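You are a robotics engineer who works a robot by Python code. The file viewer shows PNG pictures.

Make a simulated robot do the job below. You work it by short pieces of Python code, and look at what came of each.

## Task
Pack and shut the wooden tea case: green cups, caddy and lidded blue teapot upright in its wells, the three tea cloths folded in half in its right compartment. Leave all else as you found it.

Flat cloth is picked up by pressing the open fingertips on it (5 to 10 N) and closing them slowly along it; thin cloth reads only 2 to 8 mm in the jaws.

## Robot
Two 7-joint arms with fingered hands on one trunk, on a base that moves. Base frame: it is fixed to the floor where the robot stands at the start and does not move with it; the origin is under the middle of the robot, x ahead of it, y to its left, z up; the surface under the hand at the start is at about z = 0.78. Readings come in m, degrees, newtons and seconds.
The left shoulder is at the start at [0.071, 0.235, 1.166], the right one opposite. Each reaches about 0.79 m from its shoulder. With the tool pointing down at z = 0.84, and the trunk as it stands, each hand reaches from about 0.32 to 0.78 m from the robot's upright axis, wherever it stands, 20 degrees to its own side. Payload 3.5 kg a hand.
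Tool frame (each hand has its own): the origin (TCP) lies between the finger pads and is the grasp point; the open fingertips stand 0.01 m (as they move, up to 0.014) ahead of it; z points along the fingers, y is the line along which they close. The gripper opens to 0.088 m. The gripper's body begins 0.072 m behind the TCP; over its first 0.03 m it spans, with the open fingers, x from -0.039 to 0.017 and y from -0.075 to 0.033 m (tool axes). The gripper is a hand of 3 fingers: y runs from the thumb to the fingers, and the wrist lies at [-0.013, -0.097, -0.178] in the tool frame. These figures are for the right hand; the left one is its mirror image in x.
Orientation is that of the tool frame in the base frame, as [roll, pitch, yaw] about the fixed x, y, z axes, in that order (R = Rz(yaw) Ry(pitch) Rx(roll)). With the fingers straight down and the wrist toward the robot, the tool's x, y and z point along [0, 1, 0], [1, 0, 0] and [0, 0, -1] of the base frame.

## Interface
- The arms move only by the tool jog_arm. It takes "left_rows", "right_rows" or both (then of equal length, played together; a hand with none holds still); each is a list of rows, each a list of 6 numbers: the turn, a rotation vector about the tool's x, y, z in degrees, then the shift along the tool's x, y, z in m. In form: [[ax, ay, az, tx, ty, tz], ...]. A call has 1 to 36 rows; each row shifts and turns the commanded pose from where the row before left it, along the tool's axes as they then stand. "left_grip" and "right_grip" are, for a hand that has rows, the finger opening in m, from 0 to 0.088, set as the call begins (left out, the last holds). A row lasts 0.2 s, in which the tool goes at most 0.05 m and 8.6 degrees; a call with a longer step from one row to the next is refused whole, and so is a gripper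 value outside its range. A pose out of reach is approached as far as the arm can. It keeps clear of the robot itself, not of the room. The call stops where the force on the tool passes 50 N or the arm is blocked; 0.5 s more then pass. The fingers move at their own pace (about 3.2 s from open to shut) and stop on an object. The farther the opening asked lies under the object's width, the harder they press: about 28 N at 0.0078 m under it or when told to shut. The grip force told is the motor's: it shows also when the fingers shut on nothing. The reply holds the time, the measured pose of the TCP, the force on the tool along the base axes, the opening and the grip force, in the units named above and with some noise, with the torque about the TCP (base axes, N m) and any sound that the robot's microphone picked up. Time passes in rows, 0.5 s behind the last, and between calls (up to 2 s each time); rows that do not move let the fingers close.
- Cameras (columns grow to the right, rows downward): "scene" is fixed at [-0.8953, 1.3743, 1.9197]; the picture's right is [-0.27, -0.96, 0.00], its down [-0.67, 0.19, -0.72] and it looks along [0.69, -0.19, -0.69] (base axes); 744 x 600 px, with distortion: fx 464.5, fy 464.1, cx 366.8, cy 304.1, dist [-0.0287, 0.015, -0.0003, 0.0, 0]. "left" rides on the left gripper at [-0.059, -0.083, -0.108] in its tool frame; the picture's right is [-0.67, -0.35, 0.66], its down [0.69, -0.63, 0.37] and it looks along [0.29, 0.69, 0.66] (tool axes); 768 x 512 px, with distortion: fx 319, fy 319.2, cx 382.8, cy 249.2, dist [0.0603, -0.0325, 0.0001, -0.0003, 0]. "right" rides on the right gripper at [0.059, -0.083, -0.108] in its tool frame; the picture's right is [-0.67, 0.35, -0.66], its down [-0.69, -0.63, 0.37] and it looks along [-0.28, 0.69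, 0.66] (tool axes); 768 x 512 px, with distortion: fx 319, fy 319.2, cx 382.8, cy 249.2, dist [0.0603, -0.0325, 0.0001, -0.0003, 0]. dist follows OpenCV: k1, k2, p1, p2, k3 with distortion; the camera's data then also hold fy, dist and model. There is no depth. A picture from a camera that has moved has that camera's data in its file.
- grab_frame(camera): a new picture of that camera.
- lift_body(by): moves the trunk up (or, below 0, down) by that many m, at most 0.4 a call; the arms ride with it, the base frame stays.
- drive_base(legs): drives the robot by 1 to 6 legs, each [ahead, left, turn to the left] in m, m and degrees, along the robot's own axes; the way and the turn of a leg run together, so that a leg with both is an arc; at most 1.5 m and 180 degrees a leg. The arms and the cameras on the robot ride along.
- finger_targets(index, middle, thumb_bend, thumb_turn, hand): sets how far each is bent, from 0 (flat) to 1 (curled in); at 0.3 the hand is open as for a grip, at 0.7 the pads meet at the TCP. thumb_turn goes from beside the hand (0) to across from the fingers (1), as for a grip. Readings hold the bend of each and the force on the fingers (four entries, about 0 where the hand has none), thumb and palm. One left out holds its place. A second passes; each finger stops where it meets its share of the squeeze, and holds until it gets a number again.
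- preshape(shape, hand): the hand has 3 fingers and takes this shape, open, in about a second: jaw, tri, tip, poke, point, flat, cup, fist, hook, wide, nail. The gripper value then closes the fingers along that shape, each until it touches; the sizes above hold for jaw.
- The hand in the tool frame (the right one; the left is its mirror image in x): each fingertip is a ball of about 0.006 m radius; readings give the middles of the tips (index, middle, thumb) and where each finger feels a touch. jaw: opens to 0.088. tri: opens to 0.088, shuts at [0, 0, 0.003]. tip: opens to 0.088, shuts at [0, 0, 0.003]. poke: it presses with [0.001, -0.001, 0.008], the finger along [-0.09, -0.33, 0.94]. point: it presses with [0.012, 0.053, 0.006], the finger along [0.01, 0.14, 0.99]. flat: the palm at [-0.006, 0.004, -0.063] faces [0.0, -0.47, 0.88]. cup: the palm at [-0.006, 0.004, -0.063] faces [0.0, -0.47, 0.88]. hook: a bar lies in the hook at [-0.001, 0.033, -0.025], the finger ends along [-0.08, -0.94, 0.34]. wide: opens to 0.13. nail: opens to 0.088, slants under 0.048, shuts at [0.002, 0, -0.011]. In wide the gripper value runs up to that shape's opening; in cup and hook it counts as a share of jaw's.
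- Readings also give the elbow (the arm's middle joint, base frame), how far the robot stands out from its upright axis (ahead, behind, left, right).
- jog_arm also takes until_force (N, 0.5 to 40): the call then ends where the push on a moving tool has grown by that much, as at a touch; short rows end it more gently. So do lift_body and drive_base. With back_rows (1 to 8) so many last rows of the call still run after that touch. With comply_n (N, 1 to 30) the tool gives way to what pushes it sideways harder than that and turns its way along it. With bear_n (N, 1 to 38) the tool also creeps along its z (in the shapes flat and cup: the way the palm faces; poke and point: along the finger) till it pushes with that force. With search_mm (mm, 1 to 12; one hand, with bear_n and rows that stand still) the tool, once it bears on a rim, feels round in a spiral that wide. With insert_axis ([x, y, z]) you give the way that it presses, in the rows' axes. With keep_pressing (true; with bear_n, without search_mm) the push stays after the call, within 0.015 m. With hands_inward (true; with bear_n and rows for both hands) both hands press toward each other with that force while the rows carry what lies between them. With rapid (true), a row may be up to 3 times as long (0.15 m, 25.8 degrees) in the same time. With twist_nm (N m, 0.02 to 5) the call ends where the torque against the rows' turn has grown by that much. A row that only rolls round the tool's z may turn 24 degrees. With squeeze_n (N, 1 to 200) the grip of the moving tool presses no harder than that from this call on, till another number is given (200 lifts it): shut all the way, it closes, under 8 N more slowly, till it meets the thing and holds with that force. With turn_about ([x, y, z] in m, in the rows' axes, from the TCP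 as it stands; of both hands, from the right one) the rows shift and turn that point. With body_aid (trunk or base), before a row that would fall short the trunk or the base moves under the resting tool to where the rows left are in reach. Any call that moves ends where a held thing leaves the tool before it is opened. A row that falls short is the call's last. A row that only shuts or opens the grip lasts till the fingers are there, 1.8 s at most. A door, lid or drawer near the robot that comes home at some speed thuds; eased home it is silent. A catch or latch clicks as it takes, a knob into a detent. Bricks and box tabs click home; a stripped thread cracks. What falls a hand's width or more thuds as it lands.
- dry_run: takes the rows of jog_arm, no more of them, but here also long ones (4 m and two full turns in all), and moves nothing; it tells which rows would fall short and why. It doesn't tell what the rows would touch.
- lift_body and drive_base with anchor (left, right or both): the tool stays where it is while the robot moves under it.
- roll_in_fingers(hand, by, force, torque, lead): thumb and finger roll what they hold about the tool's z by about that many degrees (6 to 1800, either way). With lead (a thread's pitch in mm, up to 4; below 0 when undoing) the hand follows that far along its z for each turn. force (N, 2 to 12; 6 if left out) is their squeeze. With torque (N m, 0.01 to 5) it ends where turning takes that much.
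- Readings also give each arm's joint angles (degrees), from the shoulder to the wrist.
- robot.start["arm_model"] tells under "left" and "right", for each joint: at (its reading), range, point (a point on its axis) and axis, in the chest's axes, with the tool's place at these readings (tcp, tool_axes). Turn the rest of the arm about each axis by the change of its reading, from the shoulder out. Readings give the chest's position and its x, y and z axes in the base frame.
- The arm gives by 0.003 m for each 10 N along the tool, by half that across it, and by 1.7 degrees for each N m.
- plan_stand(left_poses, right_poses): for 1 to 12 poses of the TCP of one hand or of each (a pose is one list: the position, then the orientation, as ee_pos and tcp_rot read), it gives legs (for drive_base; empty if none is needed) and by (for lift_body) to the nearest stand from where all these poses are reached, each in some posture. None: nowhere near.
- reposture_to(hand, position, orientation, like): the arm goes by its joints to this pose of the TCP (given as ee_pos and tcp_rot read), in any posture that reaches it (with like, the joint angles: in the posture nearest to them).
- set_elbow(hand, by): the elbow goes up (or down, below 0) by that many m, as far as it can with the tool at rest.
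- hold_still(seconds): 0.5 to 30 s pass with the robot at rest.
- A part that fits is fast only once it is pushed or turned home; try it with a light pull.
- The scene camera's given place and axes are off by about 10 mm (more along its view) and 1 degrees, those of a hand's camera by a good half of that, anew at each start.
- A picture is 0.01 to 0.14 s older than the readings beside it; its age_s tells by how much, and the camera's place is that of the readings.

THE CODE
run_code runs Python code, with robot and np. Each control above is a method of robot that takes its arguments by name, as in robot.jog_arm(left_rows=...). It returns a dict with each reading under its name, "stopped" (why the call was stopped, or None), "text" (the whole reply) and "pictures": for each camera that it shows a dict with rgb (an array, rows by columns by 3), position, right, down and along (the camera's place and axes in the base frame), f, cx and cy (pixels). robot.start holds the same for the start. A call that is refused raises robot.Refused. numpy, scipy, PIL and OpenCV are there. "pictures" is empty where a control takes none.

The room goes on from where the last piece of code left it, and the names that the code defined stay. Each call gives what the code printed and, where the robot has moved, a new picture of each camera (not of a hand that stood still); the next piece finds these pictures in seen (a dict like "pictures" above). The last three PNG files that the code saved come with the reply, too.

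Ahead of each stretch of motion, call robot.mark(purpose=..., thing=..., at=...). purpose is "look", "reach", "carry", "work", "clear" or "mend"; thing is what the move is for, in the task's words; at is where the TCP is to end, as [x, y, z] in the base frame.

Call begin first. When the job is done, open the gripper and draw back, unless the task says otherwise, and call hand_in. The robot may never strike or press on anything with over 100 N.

Request:
begin()

```text
The code runs in /workdir/runs/start0.
time_s: 0.0
left_ee_pos: [0.4802, 0.1424, 1.0656]
left_tcp_rot: [-179.9, 0.0, 90.1]
left_wrist_force: [0.0, 0.0, 0.0]
left_ft_torque: [0.0, 0.0, 0.0]
left_opening: 0.0876
left_grasp_force: 0.1
left_shape: jaw
left_bend: [0.3, 0.3, 0.3, 0.97]
left_finger forces: [0.1, 0.0, 0.0, 0.1, 0.0, 0.1]
left_fingertips: [[-0.0047, 0.0495, 0.002], [0.0089, 0.05, 0.0034], [0.0, -0.0499, 0.0008]]
left_joint angles: [81.8, 61.3, -50.8, 123.5, 101.8, -116.3, 113.8]
left_elbow: [0.306, 0.425, 1.178]
right_ee_pos: [0.5291, -0.222, 1.0522]
right_tcp_rot: [-179.9, 0.0, 89.9]
right_wrist_force: [0.0, 0.0, 0.0]
right_ft_torque: [0.0, 0.0, 0.0]
right_opening: 0.0876
right_grasp_force: 0.1
right_shape: jaw
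right_bend: [0.3, 0.3, 0.3, 0.97]
right_finger forces: [0.0, 0.0, 0.0, 0.1, 0.0, 0.0]
right_fingertips: [[0.0052, 0.049, 0.0026], [-0.0093, 0.0502, 0.0023], [0.0005, -0.0502, 0.0011]]
right_joint angles: [88.8, 76.1, -67.9, 115.3, -136.7, 86.5, -140.9]
right_elbow: [0.259, -0.466, 1.223]
trunk travel left (down, up): [-0.233, 0.222]
robot x, y, heading: [0.001, 0.0023, 0.1]
stands out: [0.59, 0.23, 0.49, 0.53]
chest position: [0.0132, -0.0003, 1.1563]
chest axes: [[0.991, 0.0, -0.1337], [0.0, 1.0, 0.0003], [0.1337, -0.0003, 0.991]]
at 0 s; pictures: scene, right, left
```

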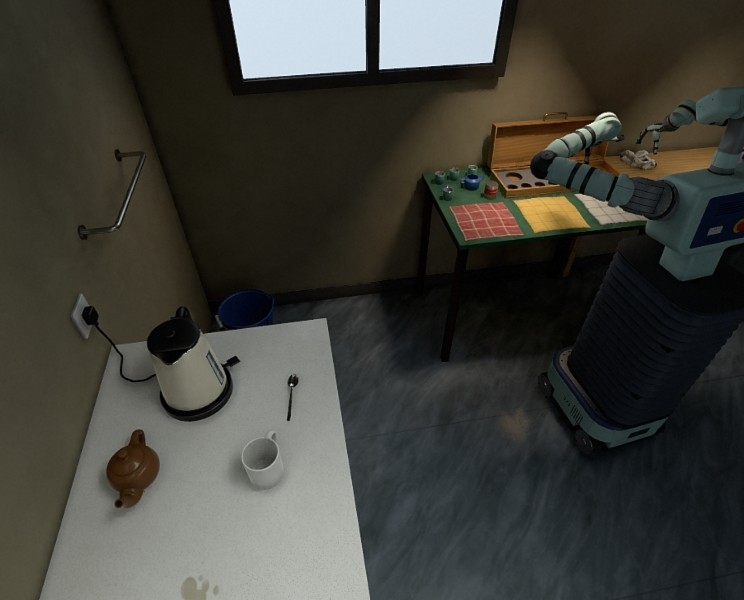

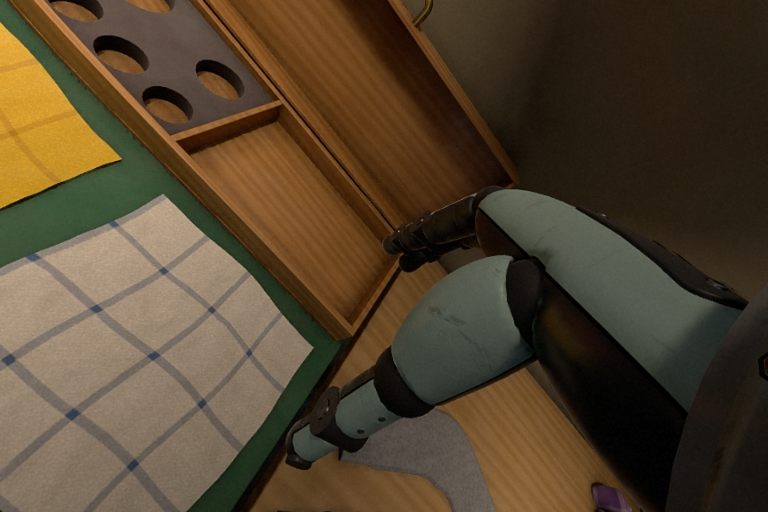

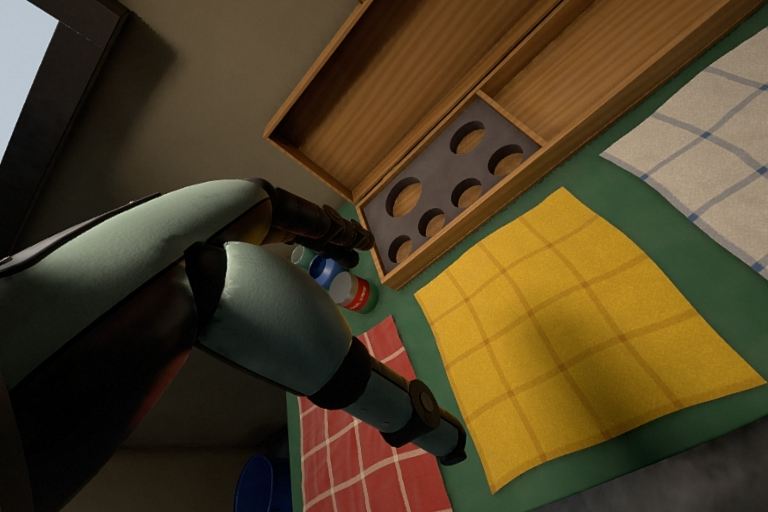

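```python
import numpy as np, cv2, json
from PIL import Image
print(robot.start.keys())
P=robot.start['pictures']
for k,v in P.items():
    print(k,{a:(b if a!='rgb' else b.shape) for a,b in v.items()})
print(robot.start['arm_model'])
def crop(pic,box,s,name):
    im=Image.fromarray(pic['rgb'] if isinstance(pic,dict) else pic).crop(box)
    im=im.resize((int(im.width*s),int(im.height*s)),Image.LANCZOS); im.save(name)
crop(P['scene'],(410,100,680,260),5,'a.png')
crop(P['scene'],(420,150,520,215),12,'b.png')
crop(P['left'],(260,130,480,350),5,'c.png')
```

```text
dict_keys(['stopped', 'text', 'time_s', 'left_ee_pos', 'left_tcp_rot', 'left_wrist_force', 'left_ft_torque', 'left_opening', 'left_grasp_force', 'left_shape', 'left_bend', 'left_finger forces', 'left_fingertips', 'left_joint angles', 'left_elbow', 'right_ee_pos', 'right_tcp_rot', 'right_wrist_force', 'right_ft_torque', 'right_opening', 'right_grasp_force', 'right_shape', 'right_bend', 'right_finger forces', 'right_fingertips', 'right_joint angles', 'right_elbow', 'trunk travel left (down, up)', 'robot x, y, heading', 'stands out', 'chest position', 'chest axes', 'pictures', 'arm_model'])
scene {'position': array([-0.8953,  1.3743,  1.9197]), 'right': array([-0.269 , -0.9631,  0.    ]), 'down': array([-0.669 ,  0.1869, -0.7194]), 'along': array([ 0.6928, -0.1935, -0.6946]), 'f': 464.5, 'cx': 366.8, 'cy': 304.1, 'fy': 464.1, 'dist': array([-0.0287,  0.015 , -0.0003,  0.    ,  0.    ]), 'model': 'radial', 'age_s': 0.135, 'rgb': (600, 744, 3)}
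right {'position': array([ 0.4461, -0.1635,  1.1601]), 'right': array([ 0.3485, -0.6701,  0.6555]), 'down': array([-0.6311, -0.6848, -0.3645]), 'along': array([ 0.6931, -0.2868, -0.6615]), 'f': 319.0, 'cx': 382.8, 'cy': 249.2, 'fy': 319.2, 'dist': array([ 0.0603, -0.0325,  0.0001, -0.0003,  0.    ]), 'model': 'radial', 'age_s': 0.11, 'rgb': (512, 768, 3)}
left {'position': array([0.3968, 0.0828, 1.1731]), 'right': array([-0.3493, -0.6701, -0.655 ]), 'down': array([-0.6304,  0.6852, -0.3649]), 'along': array([ 0.6933,  0.2854, -0.6618]), 'f': 319.0, 'cx': 382.8, 'cy': 249.2, 'fy': 319.2, 'dist': array([ 0.0603, -0.0325,  0.0001, -0.0003,  0.    ]), 'model': 'radial', 'age_s': 0.129, 'rgb': (512, 768, 3)}
{'left': {'at': [81.79, 61.29, -50.84, 123.52, 101.79, -116.29, 113.78], 'range': [[-66.0, 170.0], [-23.0, 147.0], [-147.0, 147.0], [2.0, 144.0], [-164.0, 164.0], [-164.0, 164.0], [-172.0, 172.0]], 'point': [[0.0361, 0.1733, 0.0008], [0.0558, 0.2357, 0.0171], [0.1199, 0.2985, 0.0271], [0.2877, 0.425, 0.0607], [0.3263, 0.3426, 0.0911], [0.3511, 0.1556, 0.1378], [0.3898, 0.1556, 0.0988]], 'axis': [[0.0009, -0.9554, -0.2953], [0.1396, -0.2922, 0.9461], [-0.7104, -0.6952, -0.1099], [0.3273, -0.1882, -0.926], [-0.1272, 0.9623, -0.2405], [-0.9152, 0.3481, -0.2031], [-0.7044, -0.0008, 0.7098]], 'slides': [False, False, False, False, False, False, False], 'tcp': [0.4711, 0.143, -0.0253], 'tool_axes': [[-0.0011, 1.0, 0.0], [0.9908, 0.0011, 0.1353], [0.1353, 0.0001, -0.9908]]}, 'right': {'at': [88.83, 76.12, -67.85, 115.31, -136.69, 86.51, -140.87], 'range': [[-66.0, 170.0], [-23.0, 147.0], [-147.0, 147.0], [2.0, 144.0], [-164.0, 164.0], [-164.0, 164.0], [-172.0, 172.0]], 'point': [[0.0361, -0.1727, 0.0009], [0.0559, -0.2343, 0.0196], [0.1025, -0.3085, 0.0417], [0.2341, -0.4654, 0.0993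], [0.3035, -0.4012, 0.1157], [0.4013, -0.2339, 0.1315], [0.4401, -0.234, 0.0925]], 'axis': [[-0.001, -0.9553, 0.2958], [-0.0173, -0.2957, -0.9551], [0.5151, -0.8214, 0.245], [-0.3071, 0.09, 0.9474], [0.5032, 0.8604, 0.0813], [-0.0347, 0.6716, -0.7401], [0.7045, -0.001, -0.7097]], 'slides': [False, False, False, False, False, False, False], 'tcp': [0.5214, -0.2214, -0.0316], 'tool_axes': [[0.0012, 1.0, -0.0003], [0.9908, -0.0012, 0.1355], [0.1355, -0.0004, -0.9908]]}}
at 0 s; pictures: a.png, b.png, c.png
```

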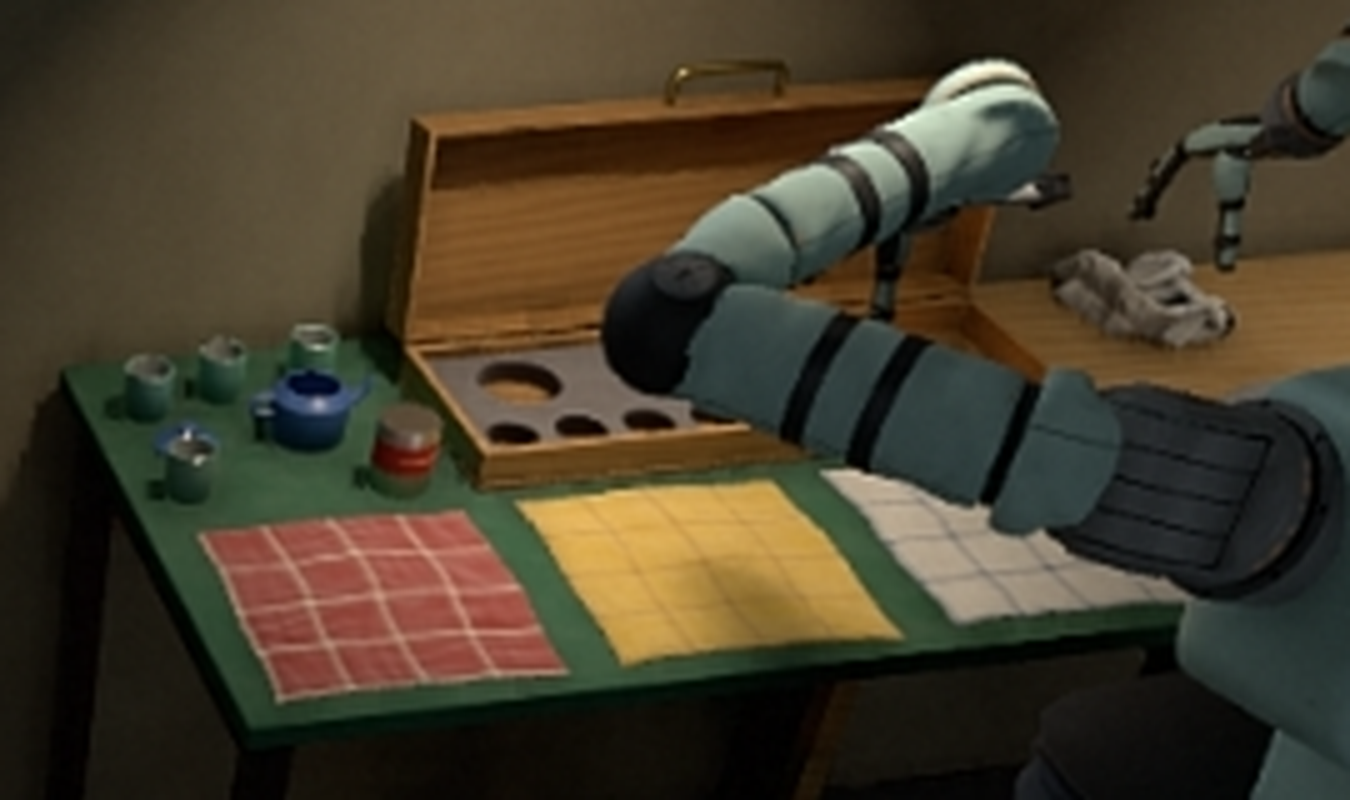

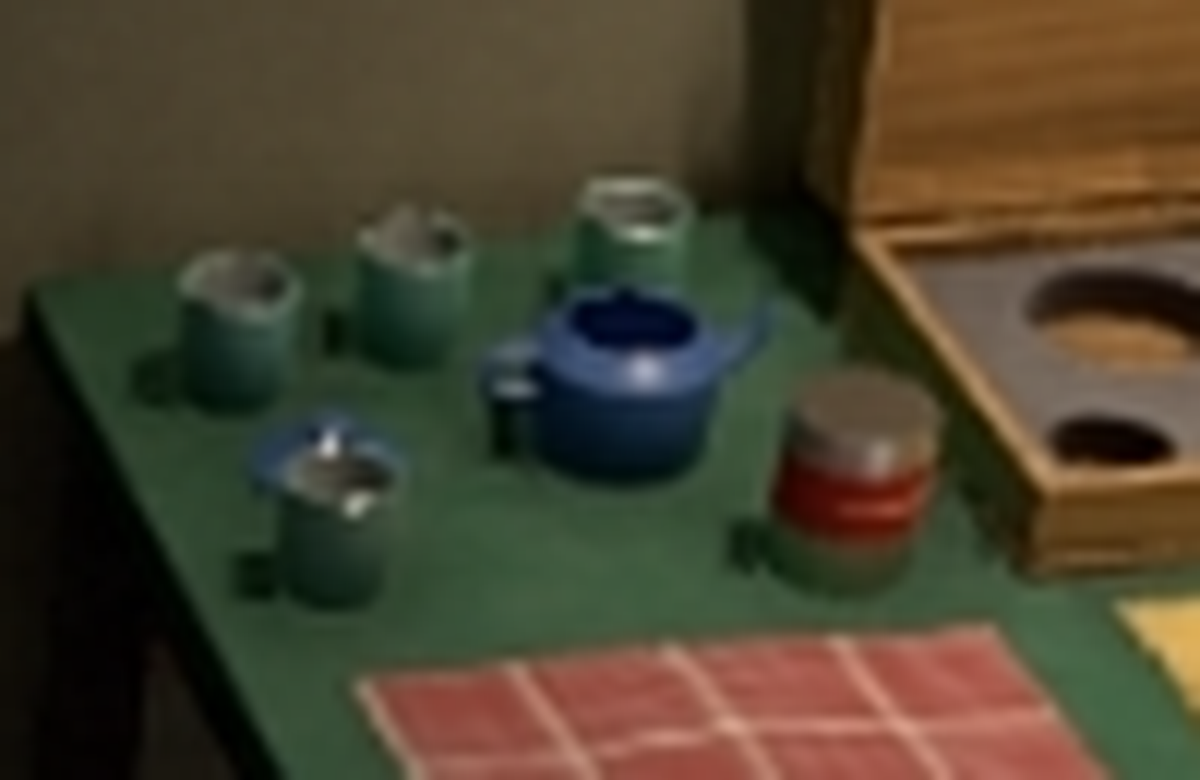

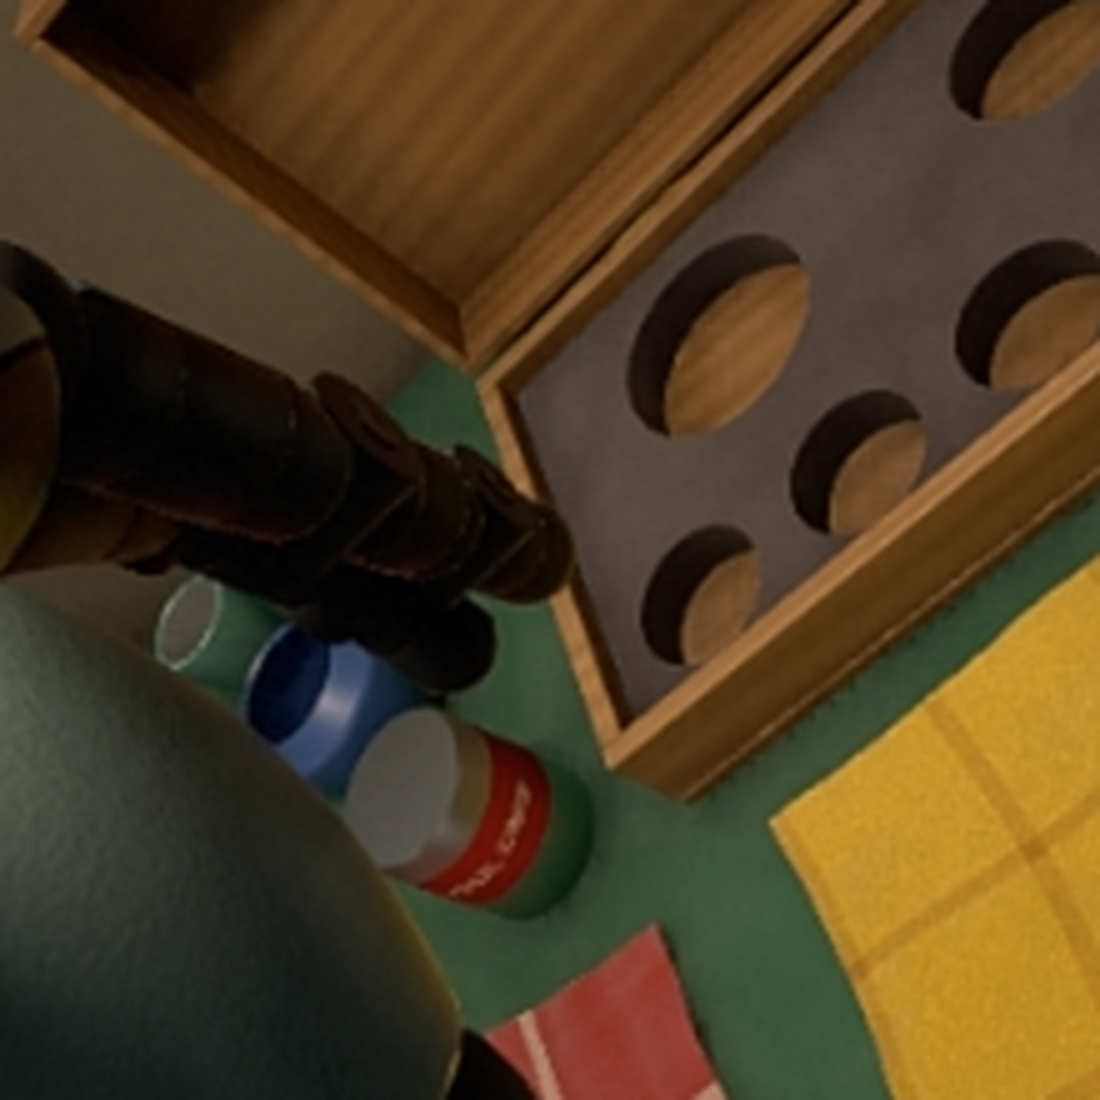

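```python
from scipy.spatial.transform import Rotation as Rot
from scipy.optimize import least_squares
from PIL import ImageDraw
def camK(p): return np.array([[p['f'],0,p['cx']],[0,p['fy'],p['cy']],[0,0,1.]])
def camR(p):
    R=np.array([p['right'],p['down'],p['along']],float)
    u,s,vt=np.linalg.svd(R); return u@vt
def proj(p,X):
    X=np.atleast_2d(np.array(X,float))
    c=(X-np.array(p['position']))@camR(p).T
    z=np.where(c[:,2]>1e-4,c[:,2],np.nan)
    x=c[:,0]/z;y=c[:,1]/z
    k1,k2,p1,p2,k3=p['dist']; r2=x*x+y*y
    r2=np.where(r2>3.0,np.nan,r2)
    d=1+k1*r2+k2*r2**2+k3*r2**3
    xd=x*d+2*p1*x*y+p2*(r2+2*x*x); yd=y*d+p1*(r2+2*y*y)+2*p2*x*y
    return np.stack([p['f']*xd+p['cx'],p['fy']*yd+p['cy']],1)
def ray(p,uv):
    uv=np.atleast_2d(np.array(uv,float))
    n=cv2.undistortPointsIter(uv.reshape(-1,1,2),camK(p),np.array(p['dist'],float),None,None,(3,50,1e-10)).reshape(-1,2)
    d=np.c_[n,np.ones(len(n))]@camR(p)
    return d/np.linalg.norm(d,axis=1,keepdims=True)
def onz(p,uv,z):
    d=ray(p,uv);o=np.array(p['position'])
    return o+d*((z-o[2])/d[:,2])[:,None]
def tri(obs):
    A=np.zeros((3,3));b=np.zeros(3)
    for p,uv in obs:
        d=ray(p,uv)[0];M=np.eye(3)-np.outer(d,d);A+=M;b+=M@np.array(p['position'])
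    X=np.linalg.solve(A,b)
    return X,[np.round(proj(p,X)[0]-uv,1) for p,uv in obs]
def ortho(p,z,xr,yr,res=0.001,name=None,grid=0.05,gain=1.0,marks=()):
    xs=np.arange(xr[1],xr[0],-res);ys=np.arange(yr[1],yr[0],-res)
    X,Y=np.meshgrid(xs,ys,indexing='ij')
    uv=proj(p,np.c_[X.ravel(),Y.ravel(),np.full(X.size,z)])
    uv=np.nan_to_num(uv,nan=-10).astype(np.float32).reshape(X.shape+(2,))
    im=cv2.remap(np.ascontiguousarray(p['rgb']),uv[...,0],uv[...,1],cv2.INTER_CUBIC)
    if gain!=1: im=(255*(im/255.)**(1/gain)).astype(np.uint8)
    if name:
        I=Image.fromarray(im);d=ImageDraw.Draw(I,'RGBA')
        if grid:
            for x in np.arange(np.ceil(xr[0]/grid)*grid,xr[1],grid):
                r=(xr[1]-x)/res;d.line([(0,r),(I.width,r)],fill=(255,255,255,60));d.text((2,r+1),'%.2f'%x,fill=(0,255,255,255))
            for y in np.arange(np.ceil(yr[0]/grid)*grid,yr[1],grid):
                c=(yr[1]-y)/res;d.line([(c,0),(c,I.height)],fill=(255,255,255,60));d.text((c+2,2),'%.2f'%y,fill=(0,255,255,255))
        for m in marks:
            r=(xr[1]-m[0])/res;c=(yr[1]-m[1])/res;R=(m[2] if len(m)>2 else 0.002)/res
            d.ellipse([c-R,r-R,c+R,r+R],outline=(255,0,255,255))
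        I.save(name)
    return im
np.set_printoptions(precision=4,suppress=True,linewidth=160)
P0=P
ortho(P['left'],0.78,(0.25,1.0),(-0.5,0.75),name='a.png',gain=1.3)
ortho(P['right'],0.78,(0.25,1.0),(-0.5,0.75),name='b.png',gain=1.3)
ortho(P['scene'],0.78,(0.25,1.0),(-0.5,0.75),name='c.png',gain=1.3)
```

```text
at 0 s; pictures: a.png, b.png, c.png
```

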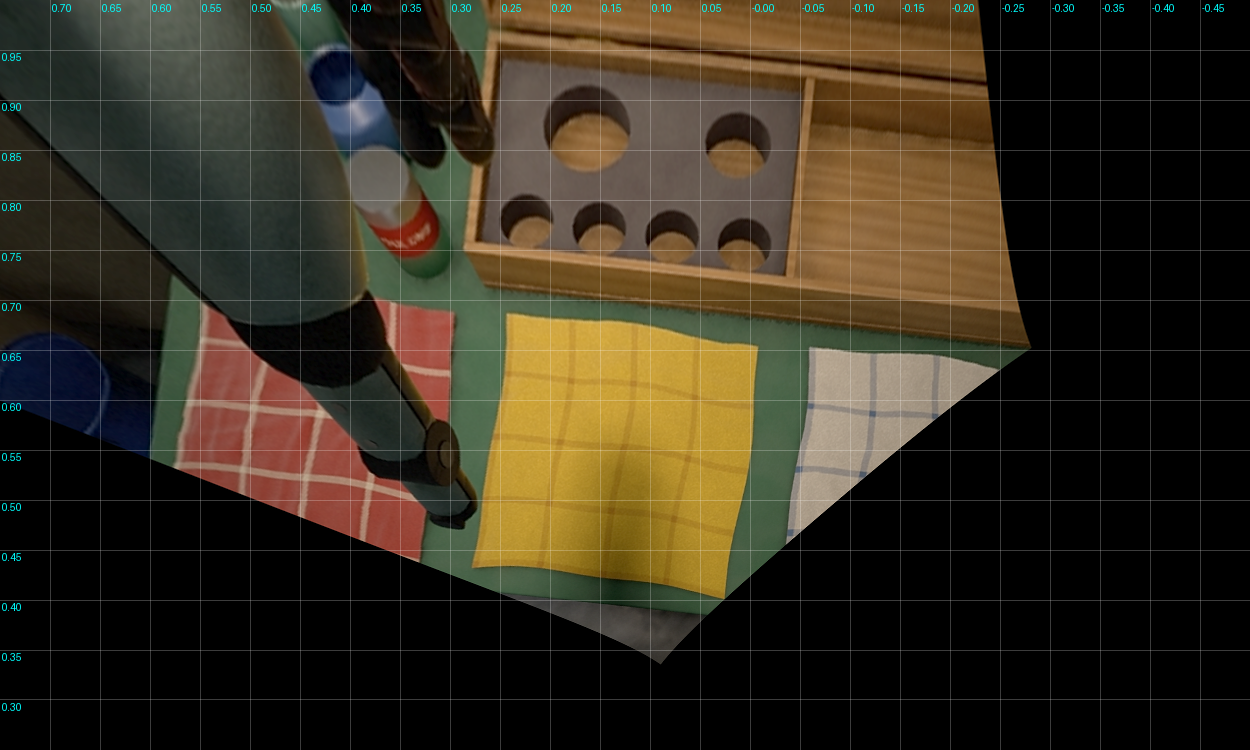

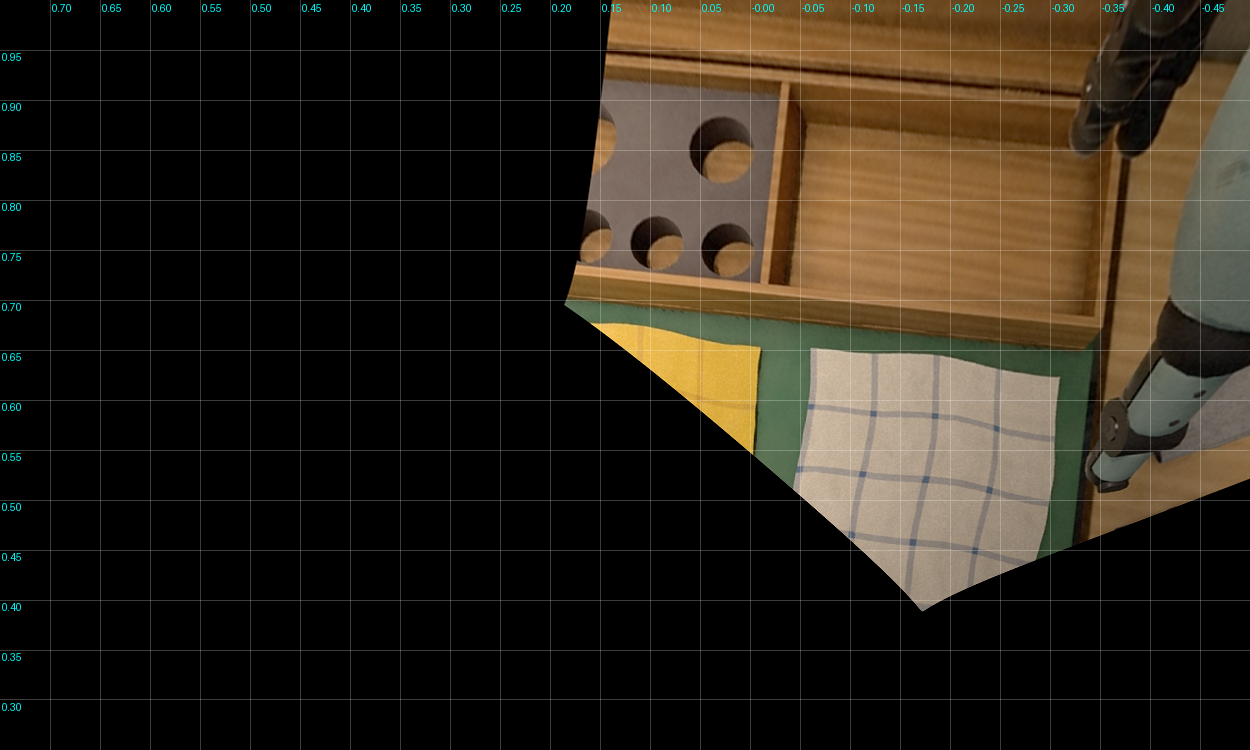

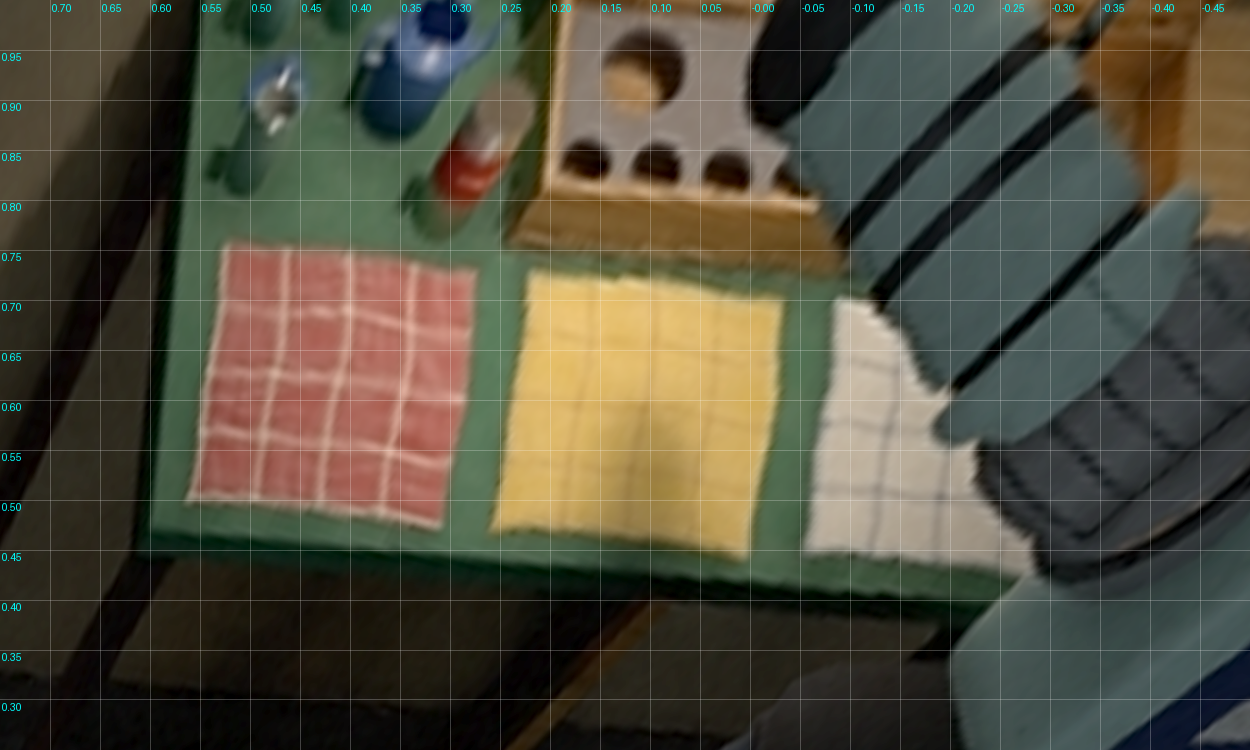

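```python
def grab(cam,n=4):
    L=[]
    for i in range(n):
        r=robot.grab_frame(camera=cam)
        p=r['pictures'][cam] if 'pictures' in r else r
        L.append(p)
    q=dict(L[-1]); q['rgb']=np.mean([l['rgb'].astype(float) for l in L],0).round().astype(np.uint8)
    return q
S0=grab('scene',8);L0=grab('left');R0=grab('right')
def zoom(p,box,s,name,gain=1.3,step=10,pts=(),lines=()):
    a=p['rgb'];a=(255*(a/255.)**(1/gain)).astype(np.uint8)
    x0,y0,x1,y1=[int(b) for b in box]
    I=Image.fromarray(a).crop((x0,y0,x1,y1)).resize((int((x1-x0)*s),int((y1-y0)*s)),Image.BICUBIC)
    d=ImageDraw.Draw(I,'RGBA')
    T=lambda u,v:((u-x0+0.5)*s,(v-y0+0.5)*s)
    if step:
        for u in range((x0//step+1)*step,x1,step):
            c=T(u,0)[0];d.line([(c,0),(c,8)],fill=(0,255,255,255));d.text((c+2,8),str(u),fill=(0,255,255,255))
        for v in range((y0//step+1)*step,y1,step):
            r=T(0,v)[1];d.line([(0,r),(8,r)],fill=(0,255,255,255));d.text((10,r-5),str(v),fill=(0,255,255,255))
    for q in pts:
        if np.isnan(q[0]): continue
        c,r=T(*q);d.ellipse([c-2,r-2,c+2,r+2],fill=(255,0,255,255))
    for ln in lines:
        ln=[T(*q) for q in ln if not np.isnan(q[0])]
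        if len(ln)>1:d.line(ln,fill=(255,0,255,200),width=1)
    I.save(name)
zoom(L0,(330,60,630,320),4,'a.png',step=20)
zoom(R0,(30,0,430,360),3,'b.png',step=20)
zoom(S0,(415,105,615,255),7,'c.png',step=10)
```

```text
at 0 s; pictures: a.png, b.png, c.png
```

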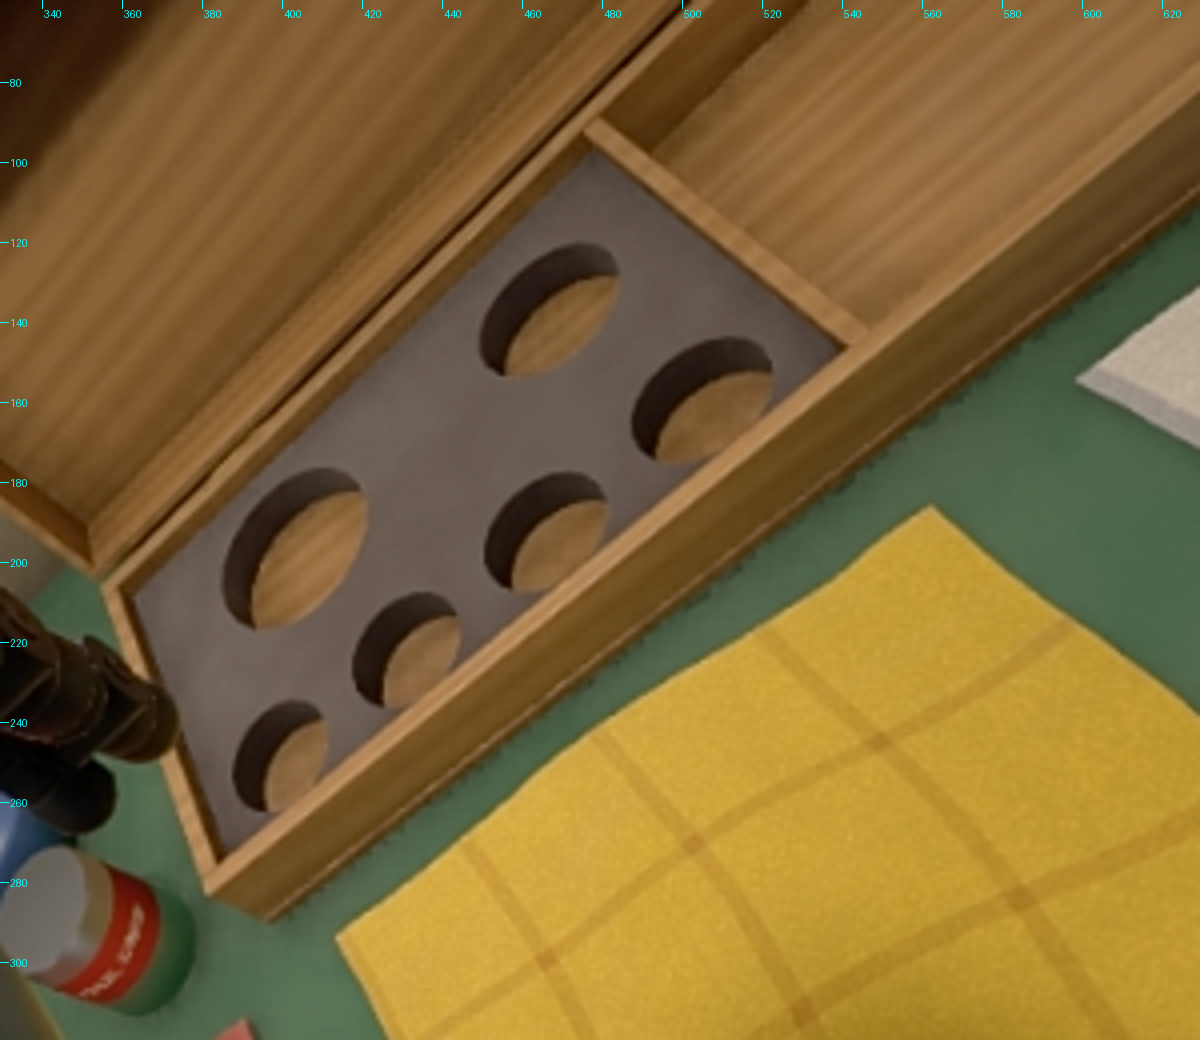

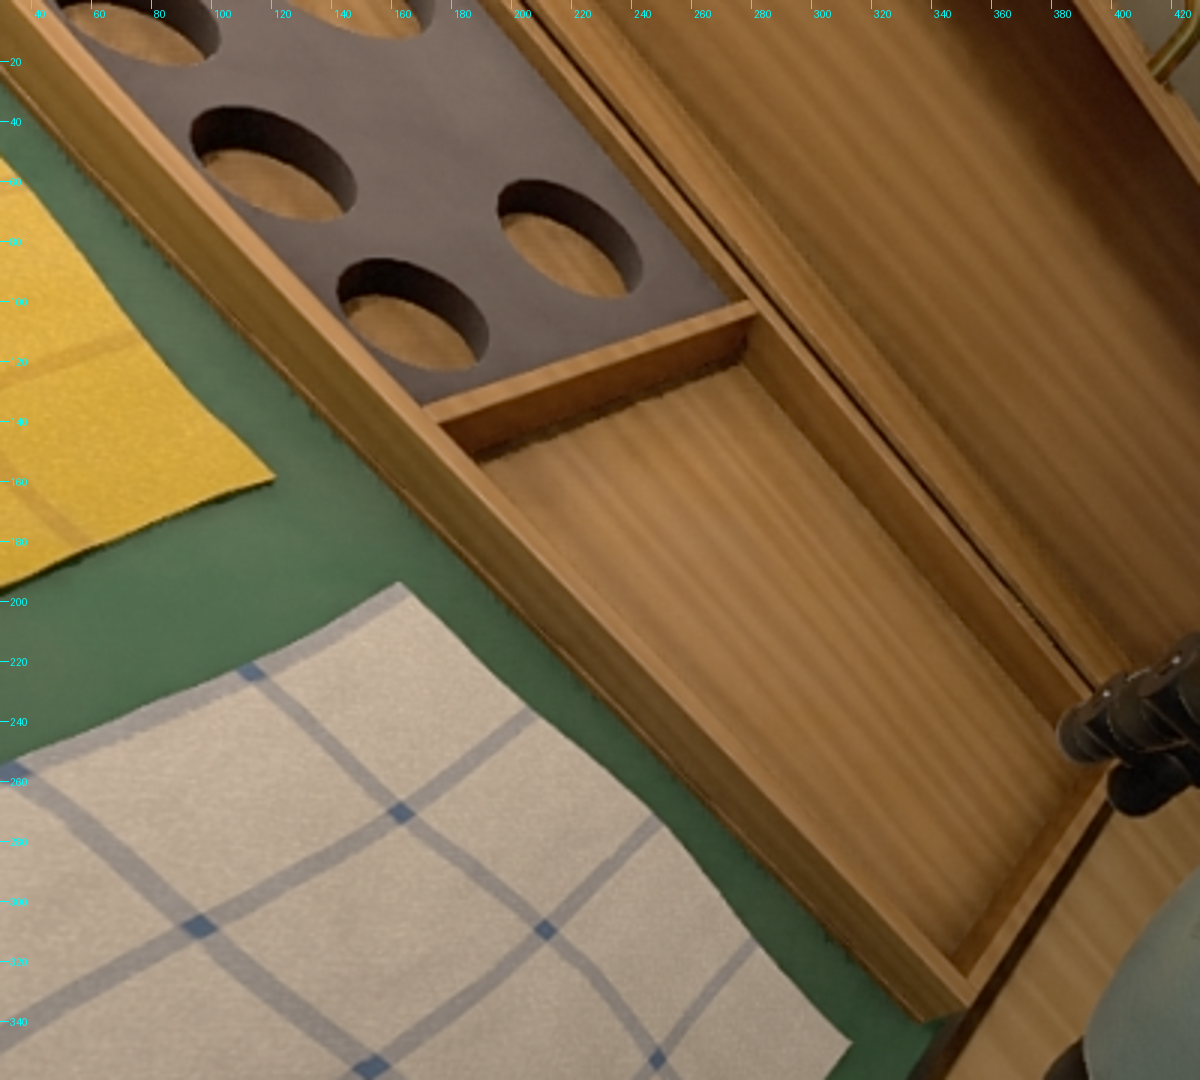

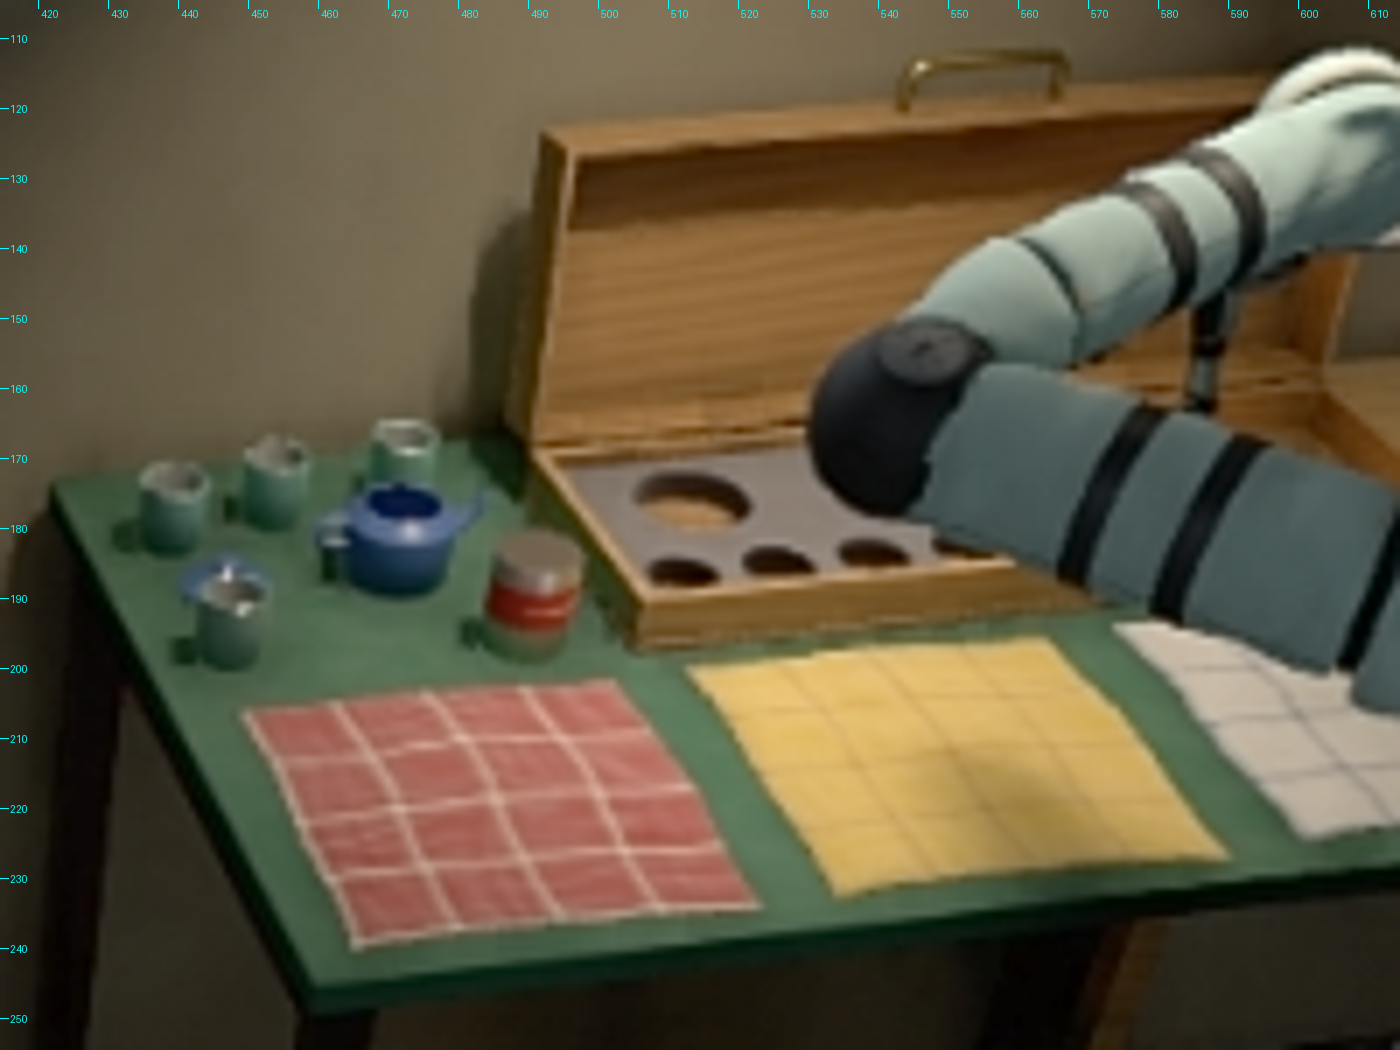

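```python
Lz=lambda a,b:(330+a/4-.5,60+b/4-.5)
Rz=lambda a,b:(30+a/3-.5,b/3-.5)
Sz=lambda a,b:(415+a/7-.5,105+b/7-.5)
for n,l,r in [('yel fr',(931,505),(275,478)),('wh fl',(1076,379),(399,581)),('div fl',(848,346),(421,406)),('div fr',(869,329),(441,425)),('div bl',(582,129),(746,299)),('div br',(598,115),(758,313))]:
    print(n,tri([(L0,Lz(*l)),(R0,Rz(*r))]))
zoom(L0,(230,0,430,210),5,'a.png',step=20)
zoom(R0,(330,0,560,280),4,'b.png',step=20)
zoom(L0,(440,330,768,512),4,'c.png',step=20)
```

```text
yel fr (array([ 0.6553, -0.0086,  0.7765]), [array([0.5, 0.3]), array([ 0.5, -0.5])])
wh fl (array([ 0.6536, -0.0596,  0.779 ]), [array([0.3, 0.2]), array([ 0.2, -0.3])])
div fl (array([ 0.6922, -0.0241,  0.8175]), [array([0.7, 0.5]), array([ 0.6, -0.7])])
div fr (array([ 0.6932, -0.032 ,  0.8154]), [array([0.6, 0.4]), array([ 0.5, -0.6])])
div bl (array([ 0.8722, -0.0433,  0.8174]), [array([0.5, 0.4]), array([ 0.4, -0.5])])
div br (array([ 0.8729, -0.0511,  0.816 ]), [array([0.3, 0.3]), array([ 0.3, -0.4])])
at 0 s; pictures: a.png, b.png, c.png
```

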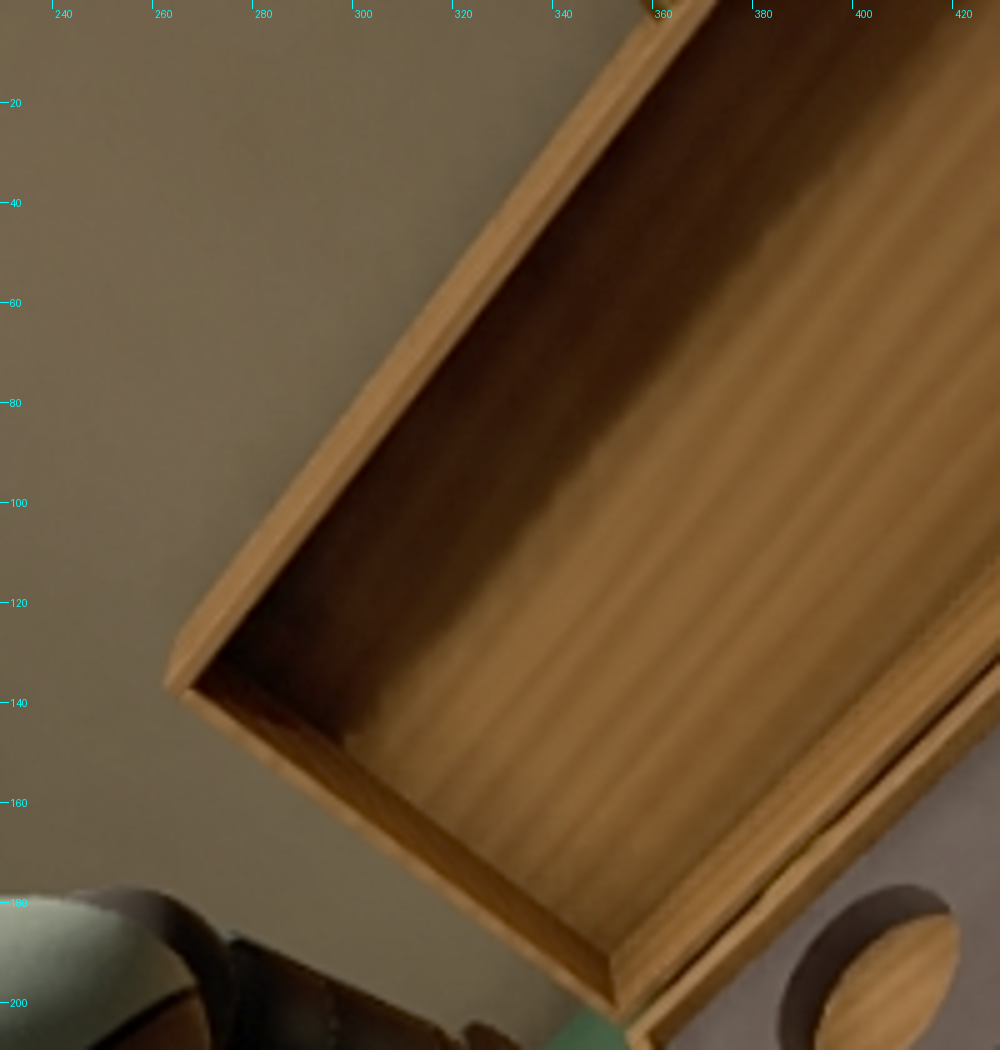

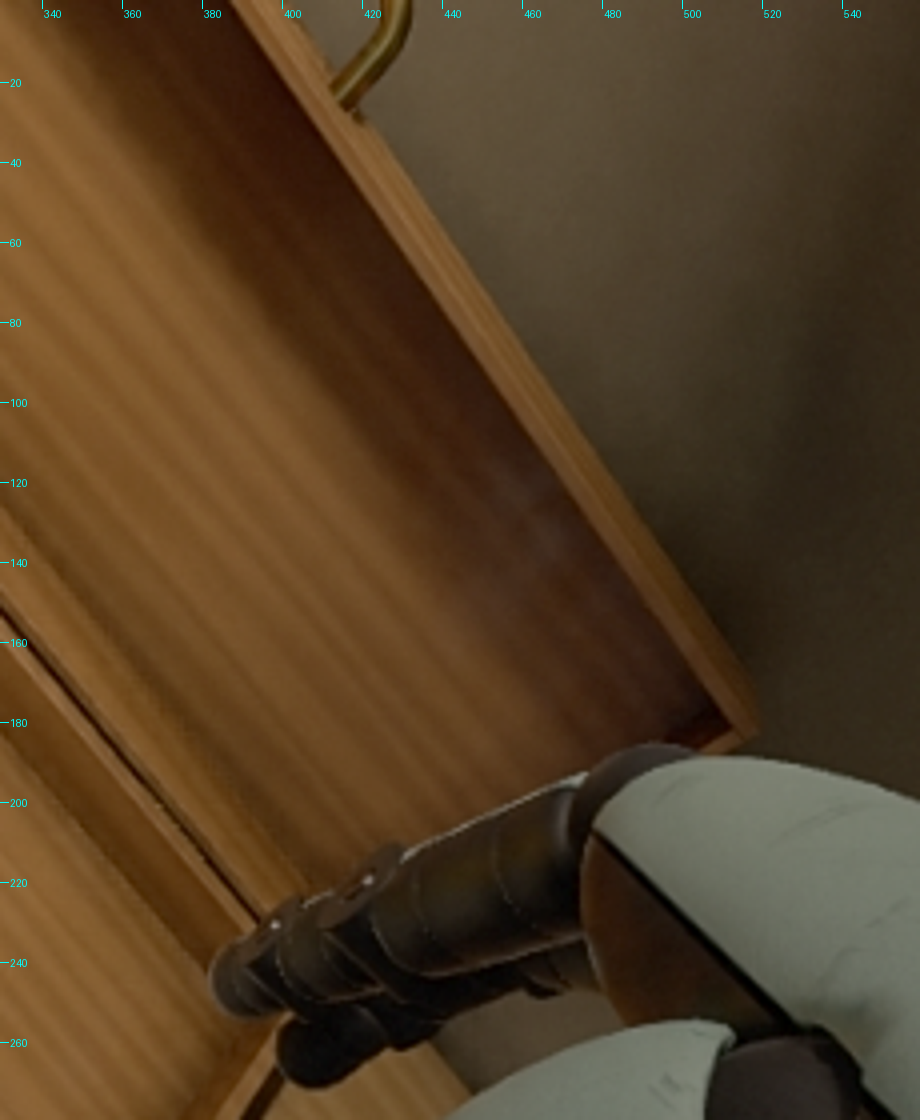

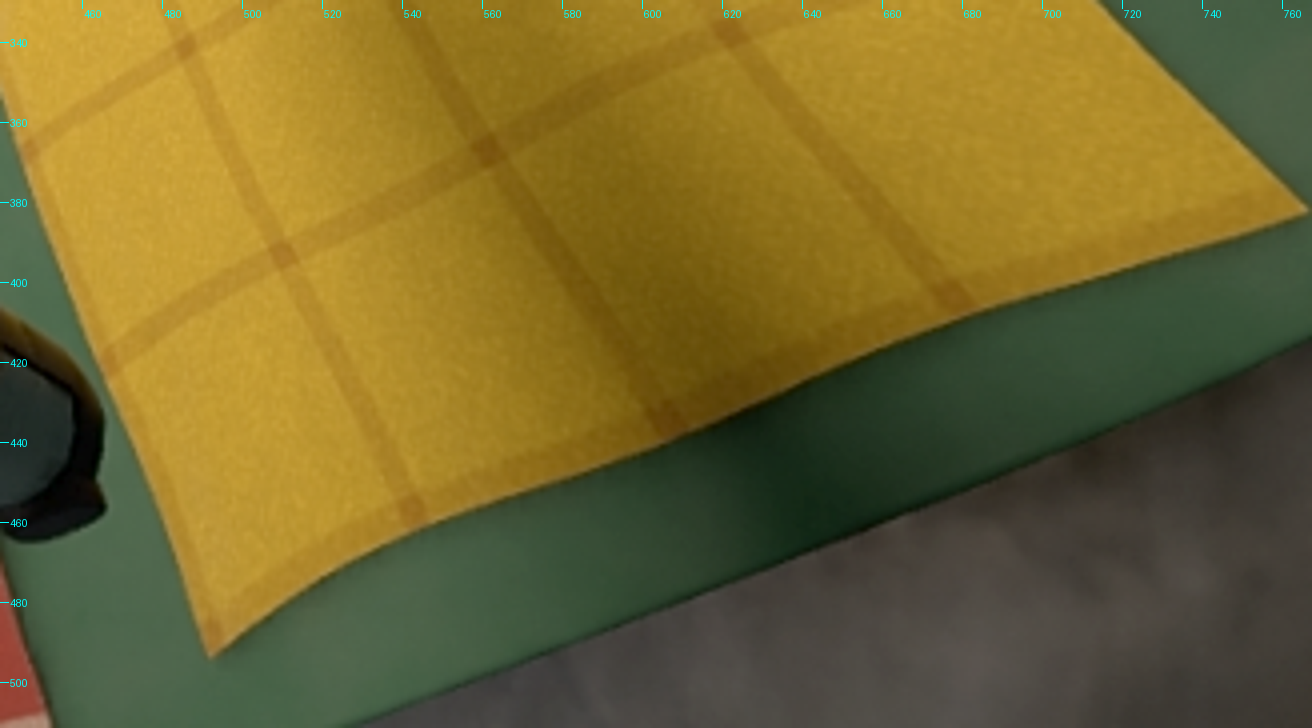

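```python
ZT=0.776
def adj(p,w,t):
    q=dict(p);R=Rot.from_rotvec(w).as_matrix()
    for k in('right','down','along'):q[k]=R@np.array(p[k])
    q['position']=np.array(p['position'])+t;return q
pairs=[(Lz(931,505),ZT+.002,(1047,637)),(Lz(1076,379),ZT+.002,(1113,624)),(Lz(207,889),0.8165,(640,604)),(Lz(268,921),ZT,(634,650)),(Lz(101,590),0.8165,(531,452)),(Lz(335,936),ZT+.002,(686,667)),(Lz(244,1019),ZT+.002,(613,679)),((440+210/4-.5,330+660/4-.5),ZT+.002,(838,897)),((440+1309/4-.5,330+210/4-.5),ZT+.002,(1232,858))]
X=np.array([onz(L0,a,z)[0] for a,z,b in pairs]);U=np.array([Sz(*b) for a,z,b in pairs])
print(X)
def res(v):
    return np.r_[((proj(adj(S0,v[:3],v[3:]),X)-U)/0.5).ravel(),v[:3]/0.017,v[3:]/0.012]
s=least_squares(res,np.zeros(6));print(s.x,np.round(res(s.x),1));SC=s.x
Sc=adj(S0,SC[:3],SC[3:])
print('lid TL',tri([(L0,(230+163/5-.5,684/5-.5)),(Sc,Sz(567,152))]))
print('lid TL back',tri([(L0,(230+176/5-.5,637/5-.5)),(Sc,Sz(541,131))]))
print('handle R foot',tri([(R0,(330+342/4-.5,104/4-.5)),(Sc,Sz(1058,98))]))
print('caddy top',tri([(L0,(260+403/5-.5,130+787/5-.5)),(Sc,Sz(540,552))]))
print('pot mouth',tri([(L0,(260+288/5-.5,130+683/5-.5)),(Sc,Sz(403,503))]))
print('cup top',tri([(L0,(260+190/5-.5,130+622/5-.5)),(Sc,Sz(404,434))]))
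for n,uv in [('cupA',(174,477)),('cupB',(276,454)),('cupC',(404,434)),('cupD',(233,590))]:
    print(n,onz(Sc,Sz(*uv),ZT+0.055))
print('lid',onz(Sc,Sz(227,578),ZT+0.01))
print('table corners',onz(Sc,[Sz(50,483),Sz(312,987)],ZT))
print('case FR',onz(R0,Rz(969,1005),0.8165),onz(R0,Rz(922,1021),ZT))
ortho(L0,0.806,(0.66,0.96),(-0.1,0.3),res=0.0004,name='a.png',gain=1.3,grid=0.02)
ortho(R0,0.806,(0.66,0.96),(-0.1,0.3),res=0.0004,name='b.png',gain=1.3,grid=0.02)
ortho(Sc,ZT,(0.35,1.1),(0.0,0.75),res=0.001,name='c.png',gain=1.3)
```

```text
[[ 0.6552 -0.0082  0.778 ]
 [ 0.6548 -0.06    0.778 ]
 [ 0.7201  0.2665  0.8165]
 [ 0.7195  0.2682  0.776 ]
 [ 0.9144  0.2455  0.8165]
 [ 0.6888  0.2442  0.778 ]
 [ 0.6894  0.2975  0.778 ]
 [ 0.4326  0.2797  0.778 ]
 [ 0.4017  0.0257  0.778 ]]
[ 0.009   0.006  -0.0067 -0.0141  0.0136  0.0099] [ 0.3 -0.   0.8  0.5  0.4 -1.9 -1.9  0.6  0.8  0.2 -0.8  0.3 -1.   0.3  0.5  0.3  0.8 -0.   0.5  0.4 -0.4 -1.2  1.1  0.8]
lid TL (array([0.9514, 0.241 , 1.0169]), [array([0.9, 1.1]), array([ 0.1, -0.5])])
lid TL back (array([0.9958, 0.2364, 1.011 ]), [array([0.4, 0.4]), array([ 0. , -0.2])])
handle R foot (array([ 0.9284, -0.1152,  1.0174]), [array([ 0.8, -0.6]), array([-0.1,  0.3])])
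caddy top (array([0.7539, 0.3274, 0.8413]), [array([0.2, 0.2]), array([-0. , -0.1])])
pot mouth (array([0.859 , 0.373 , 0.8275]), [array([0.1, 0.1]), array([-0. , -0.1])])
cup top (array([0.8725, 0.373 , 0.8712]), [array([0.1, 0.1]), array([-0., -0.])])
cupA [[0.929  0.5103 0.831 ]]
cupB [[0.9387 0.431  0.831 ]]
cupC [[0.9397 0.3346 0.831 ]]
cupD [[0.7813 0.5302 0.831 ]]
lid [[0.8661 0.4928 0.786 ]]
table corners [[1.0381 0.5542 0.776 ]
 [0.4436 0.6183 0.776 ]]
case FR [[ 0.6523 -0.3333  0.8165]] [[ 0.6542 -0.3354  0.776 ]]
at 0 s; pictures: a.png, b.png, c.png
```

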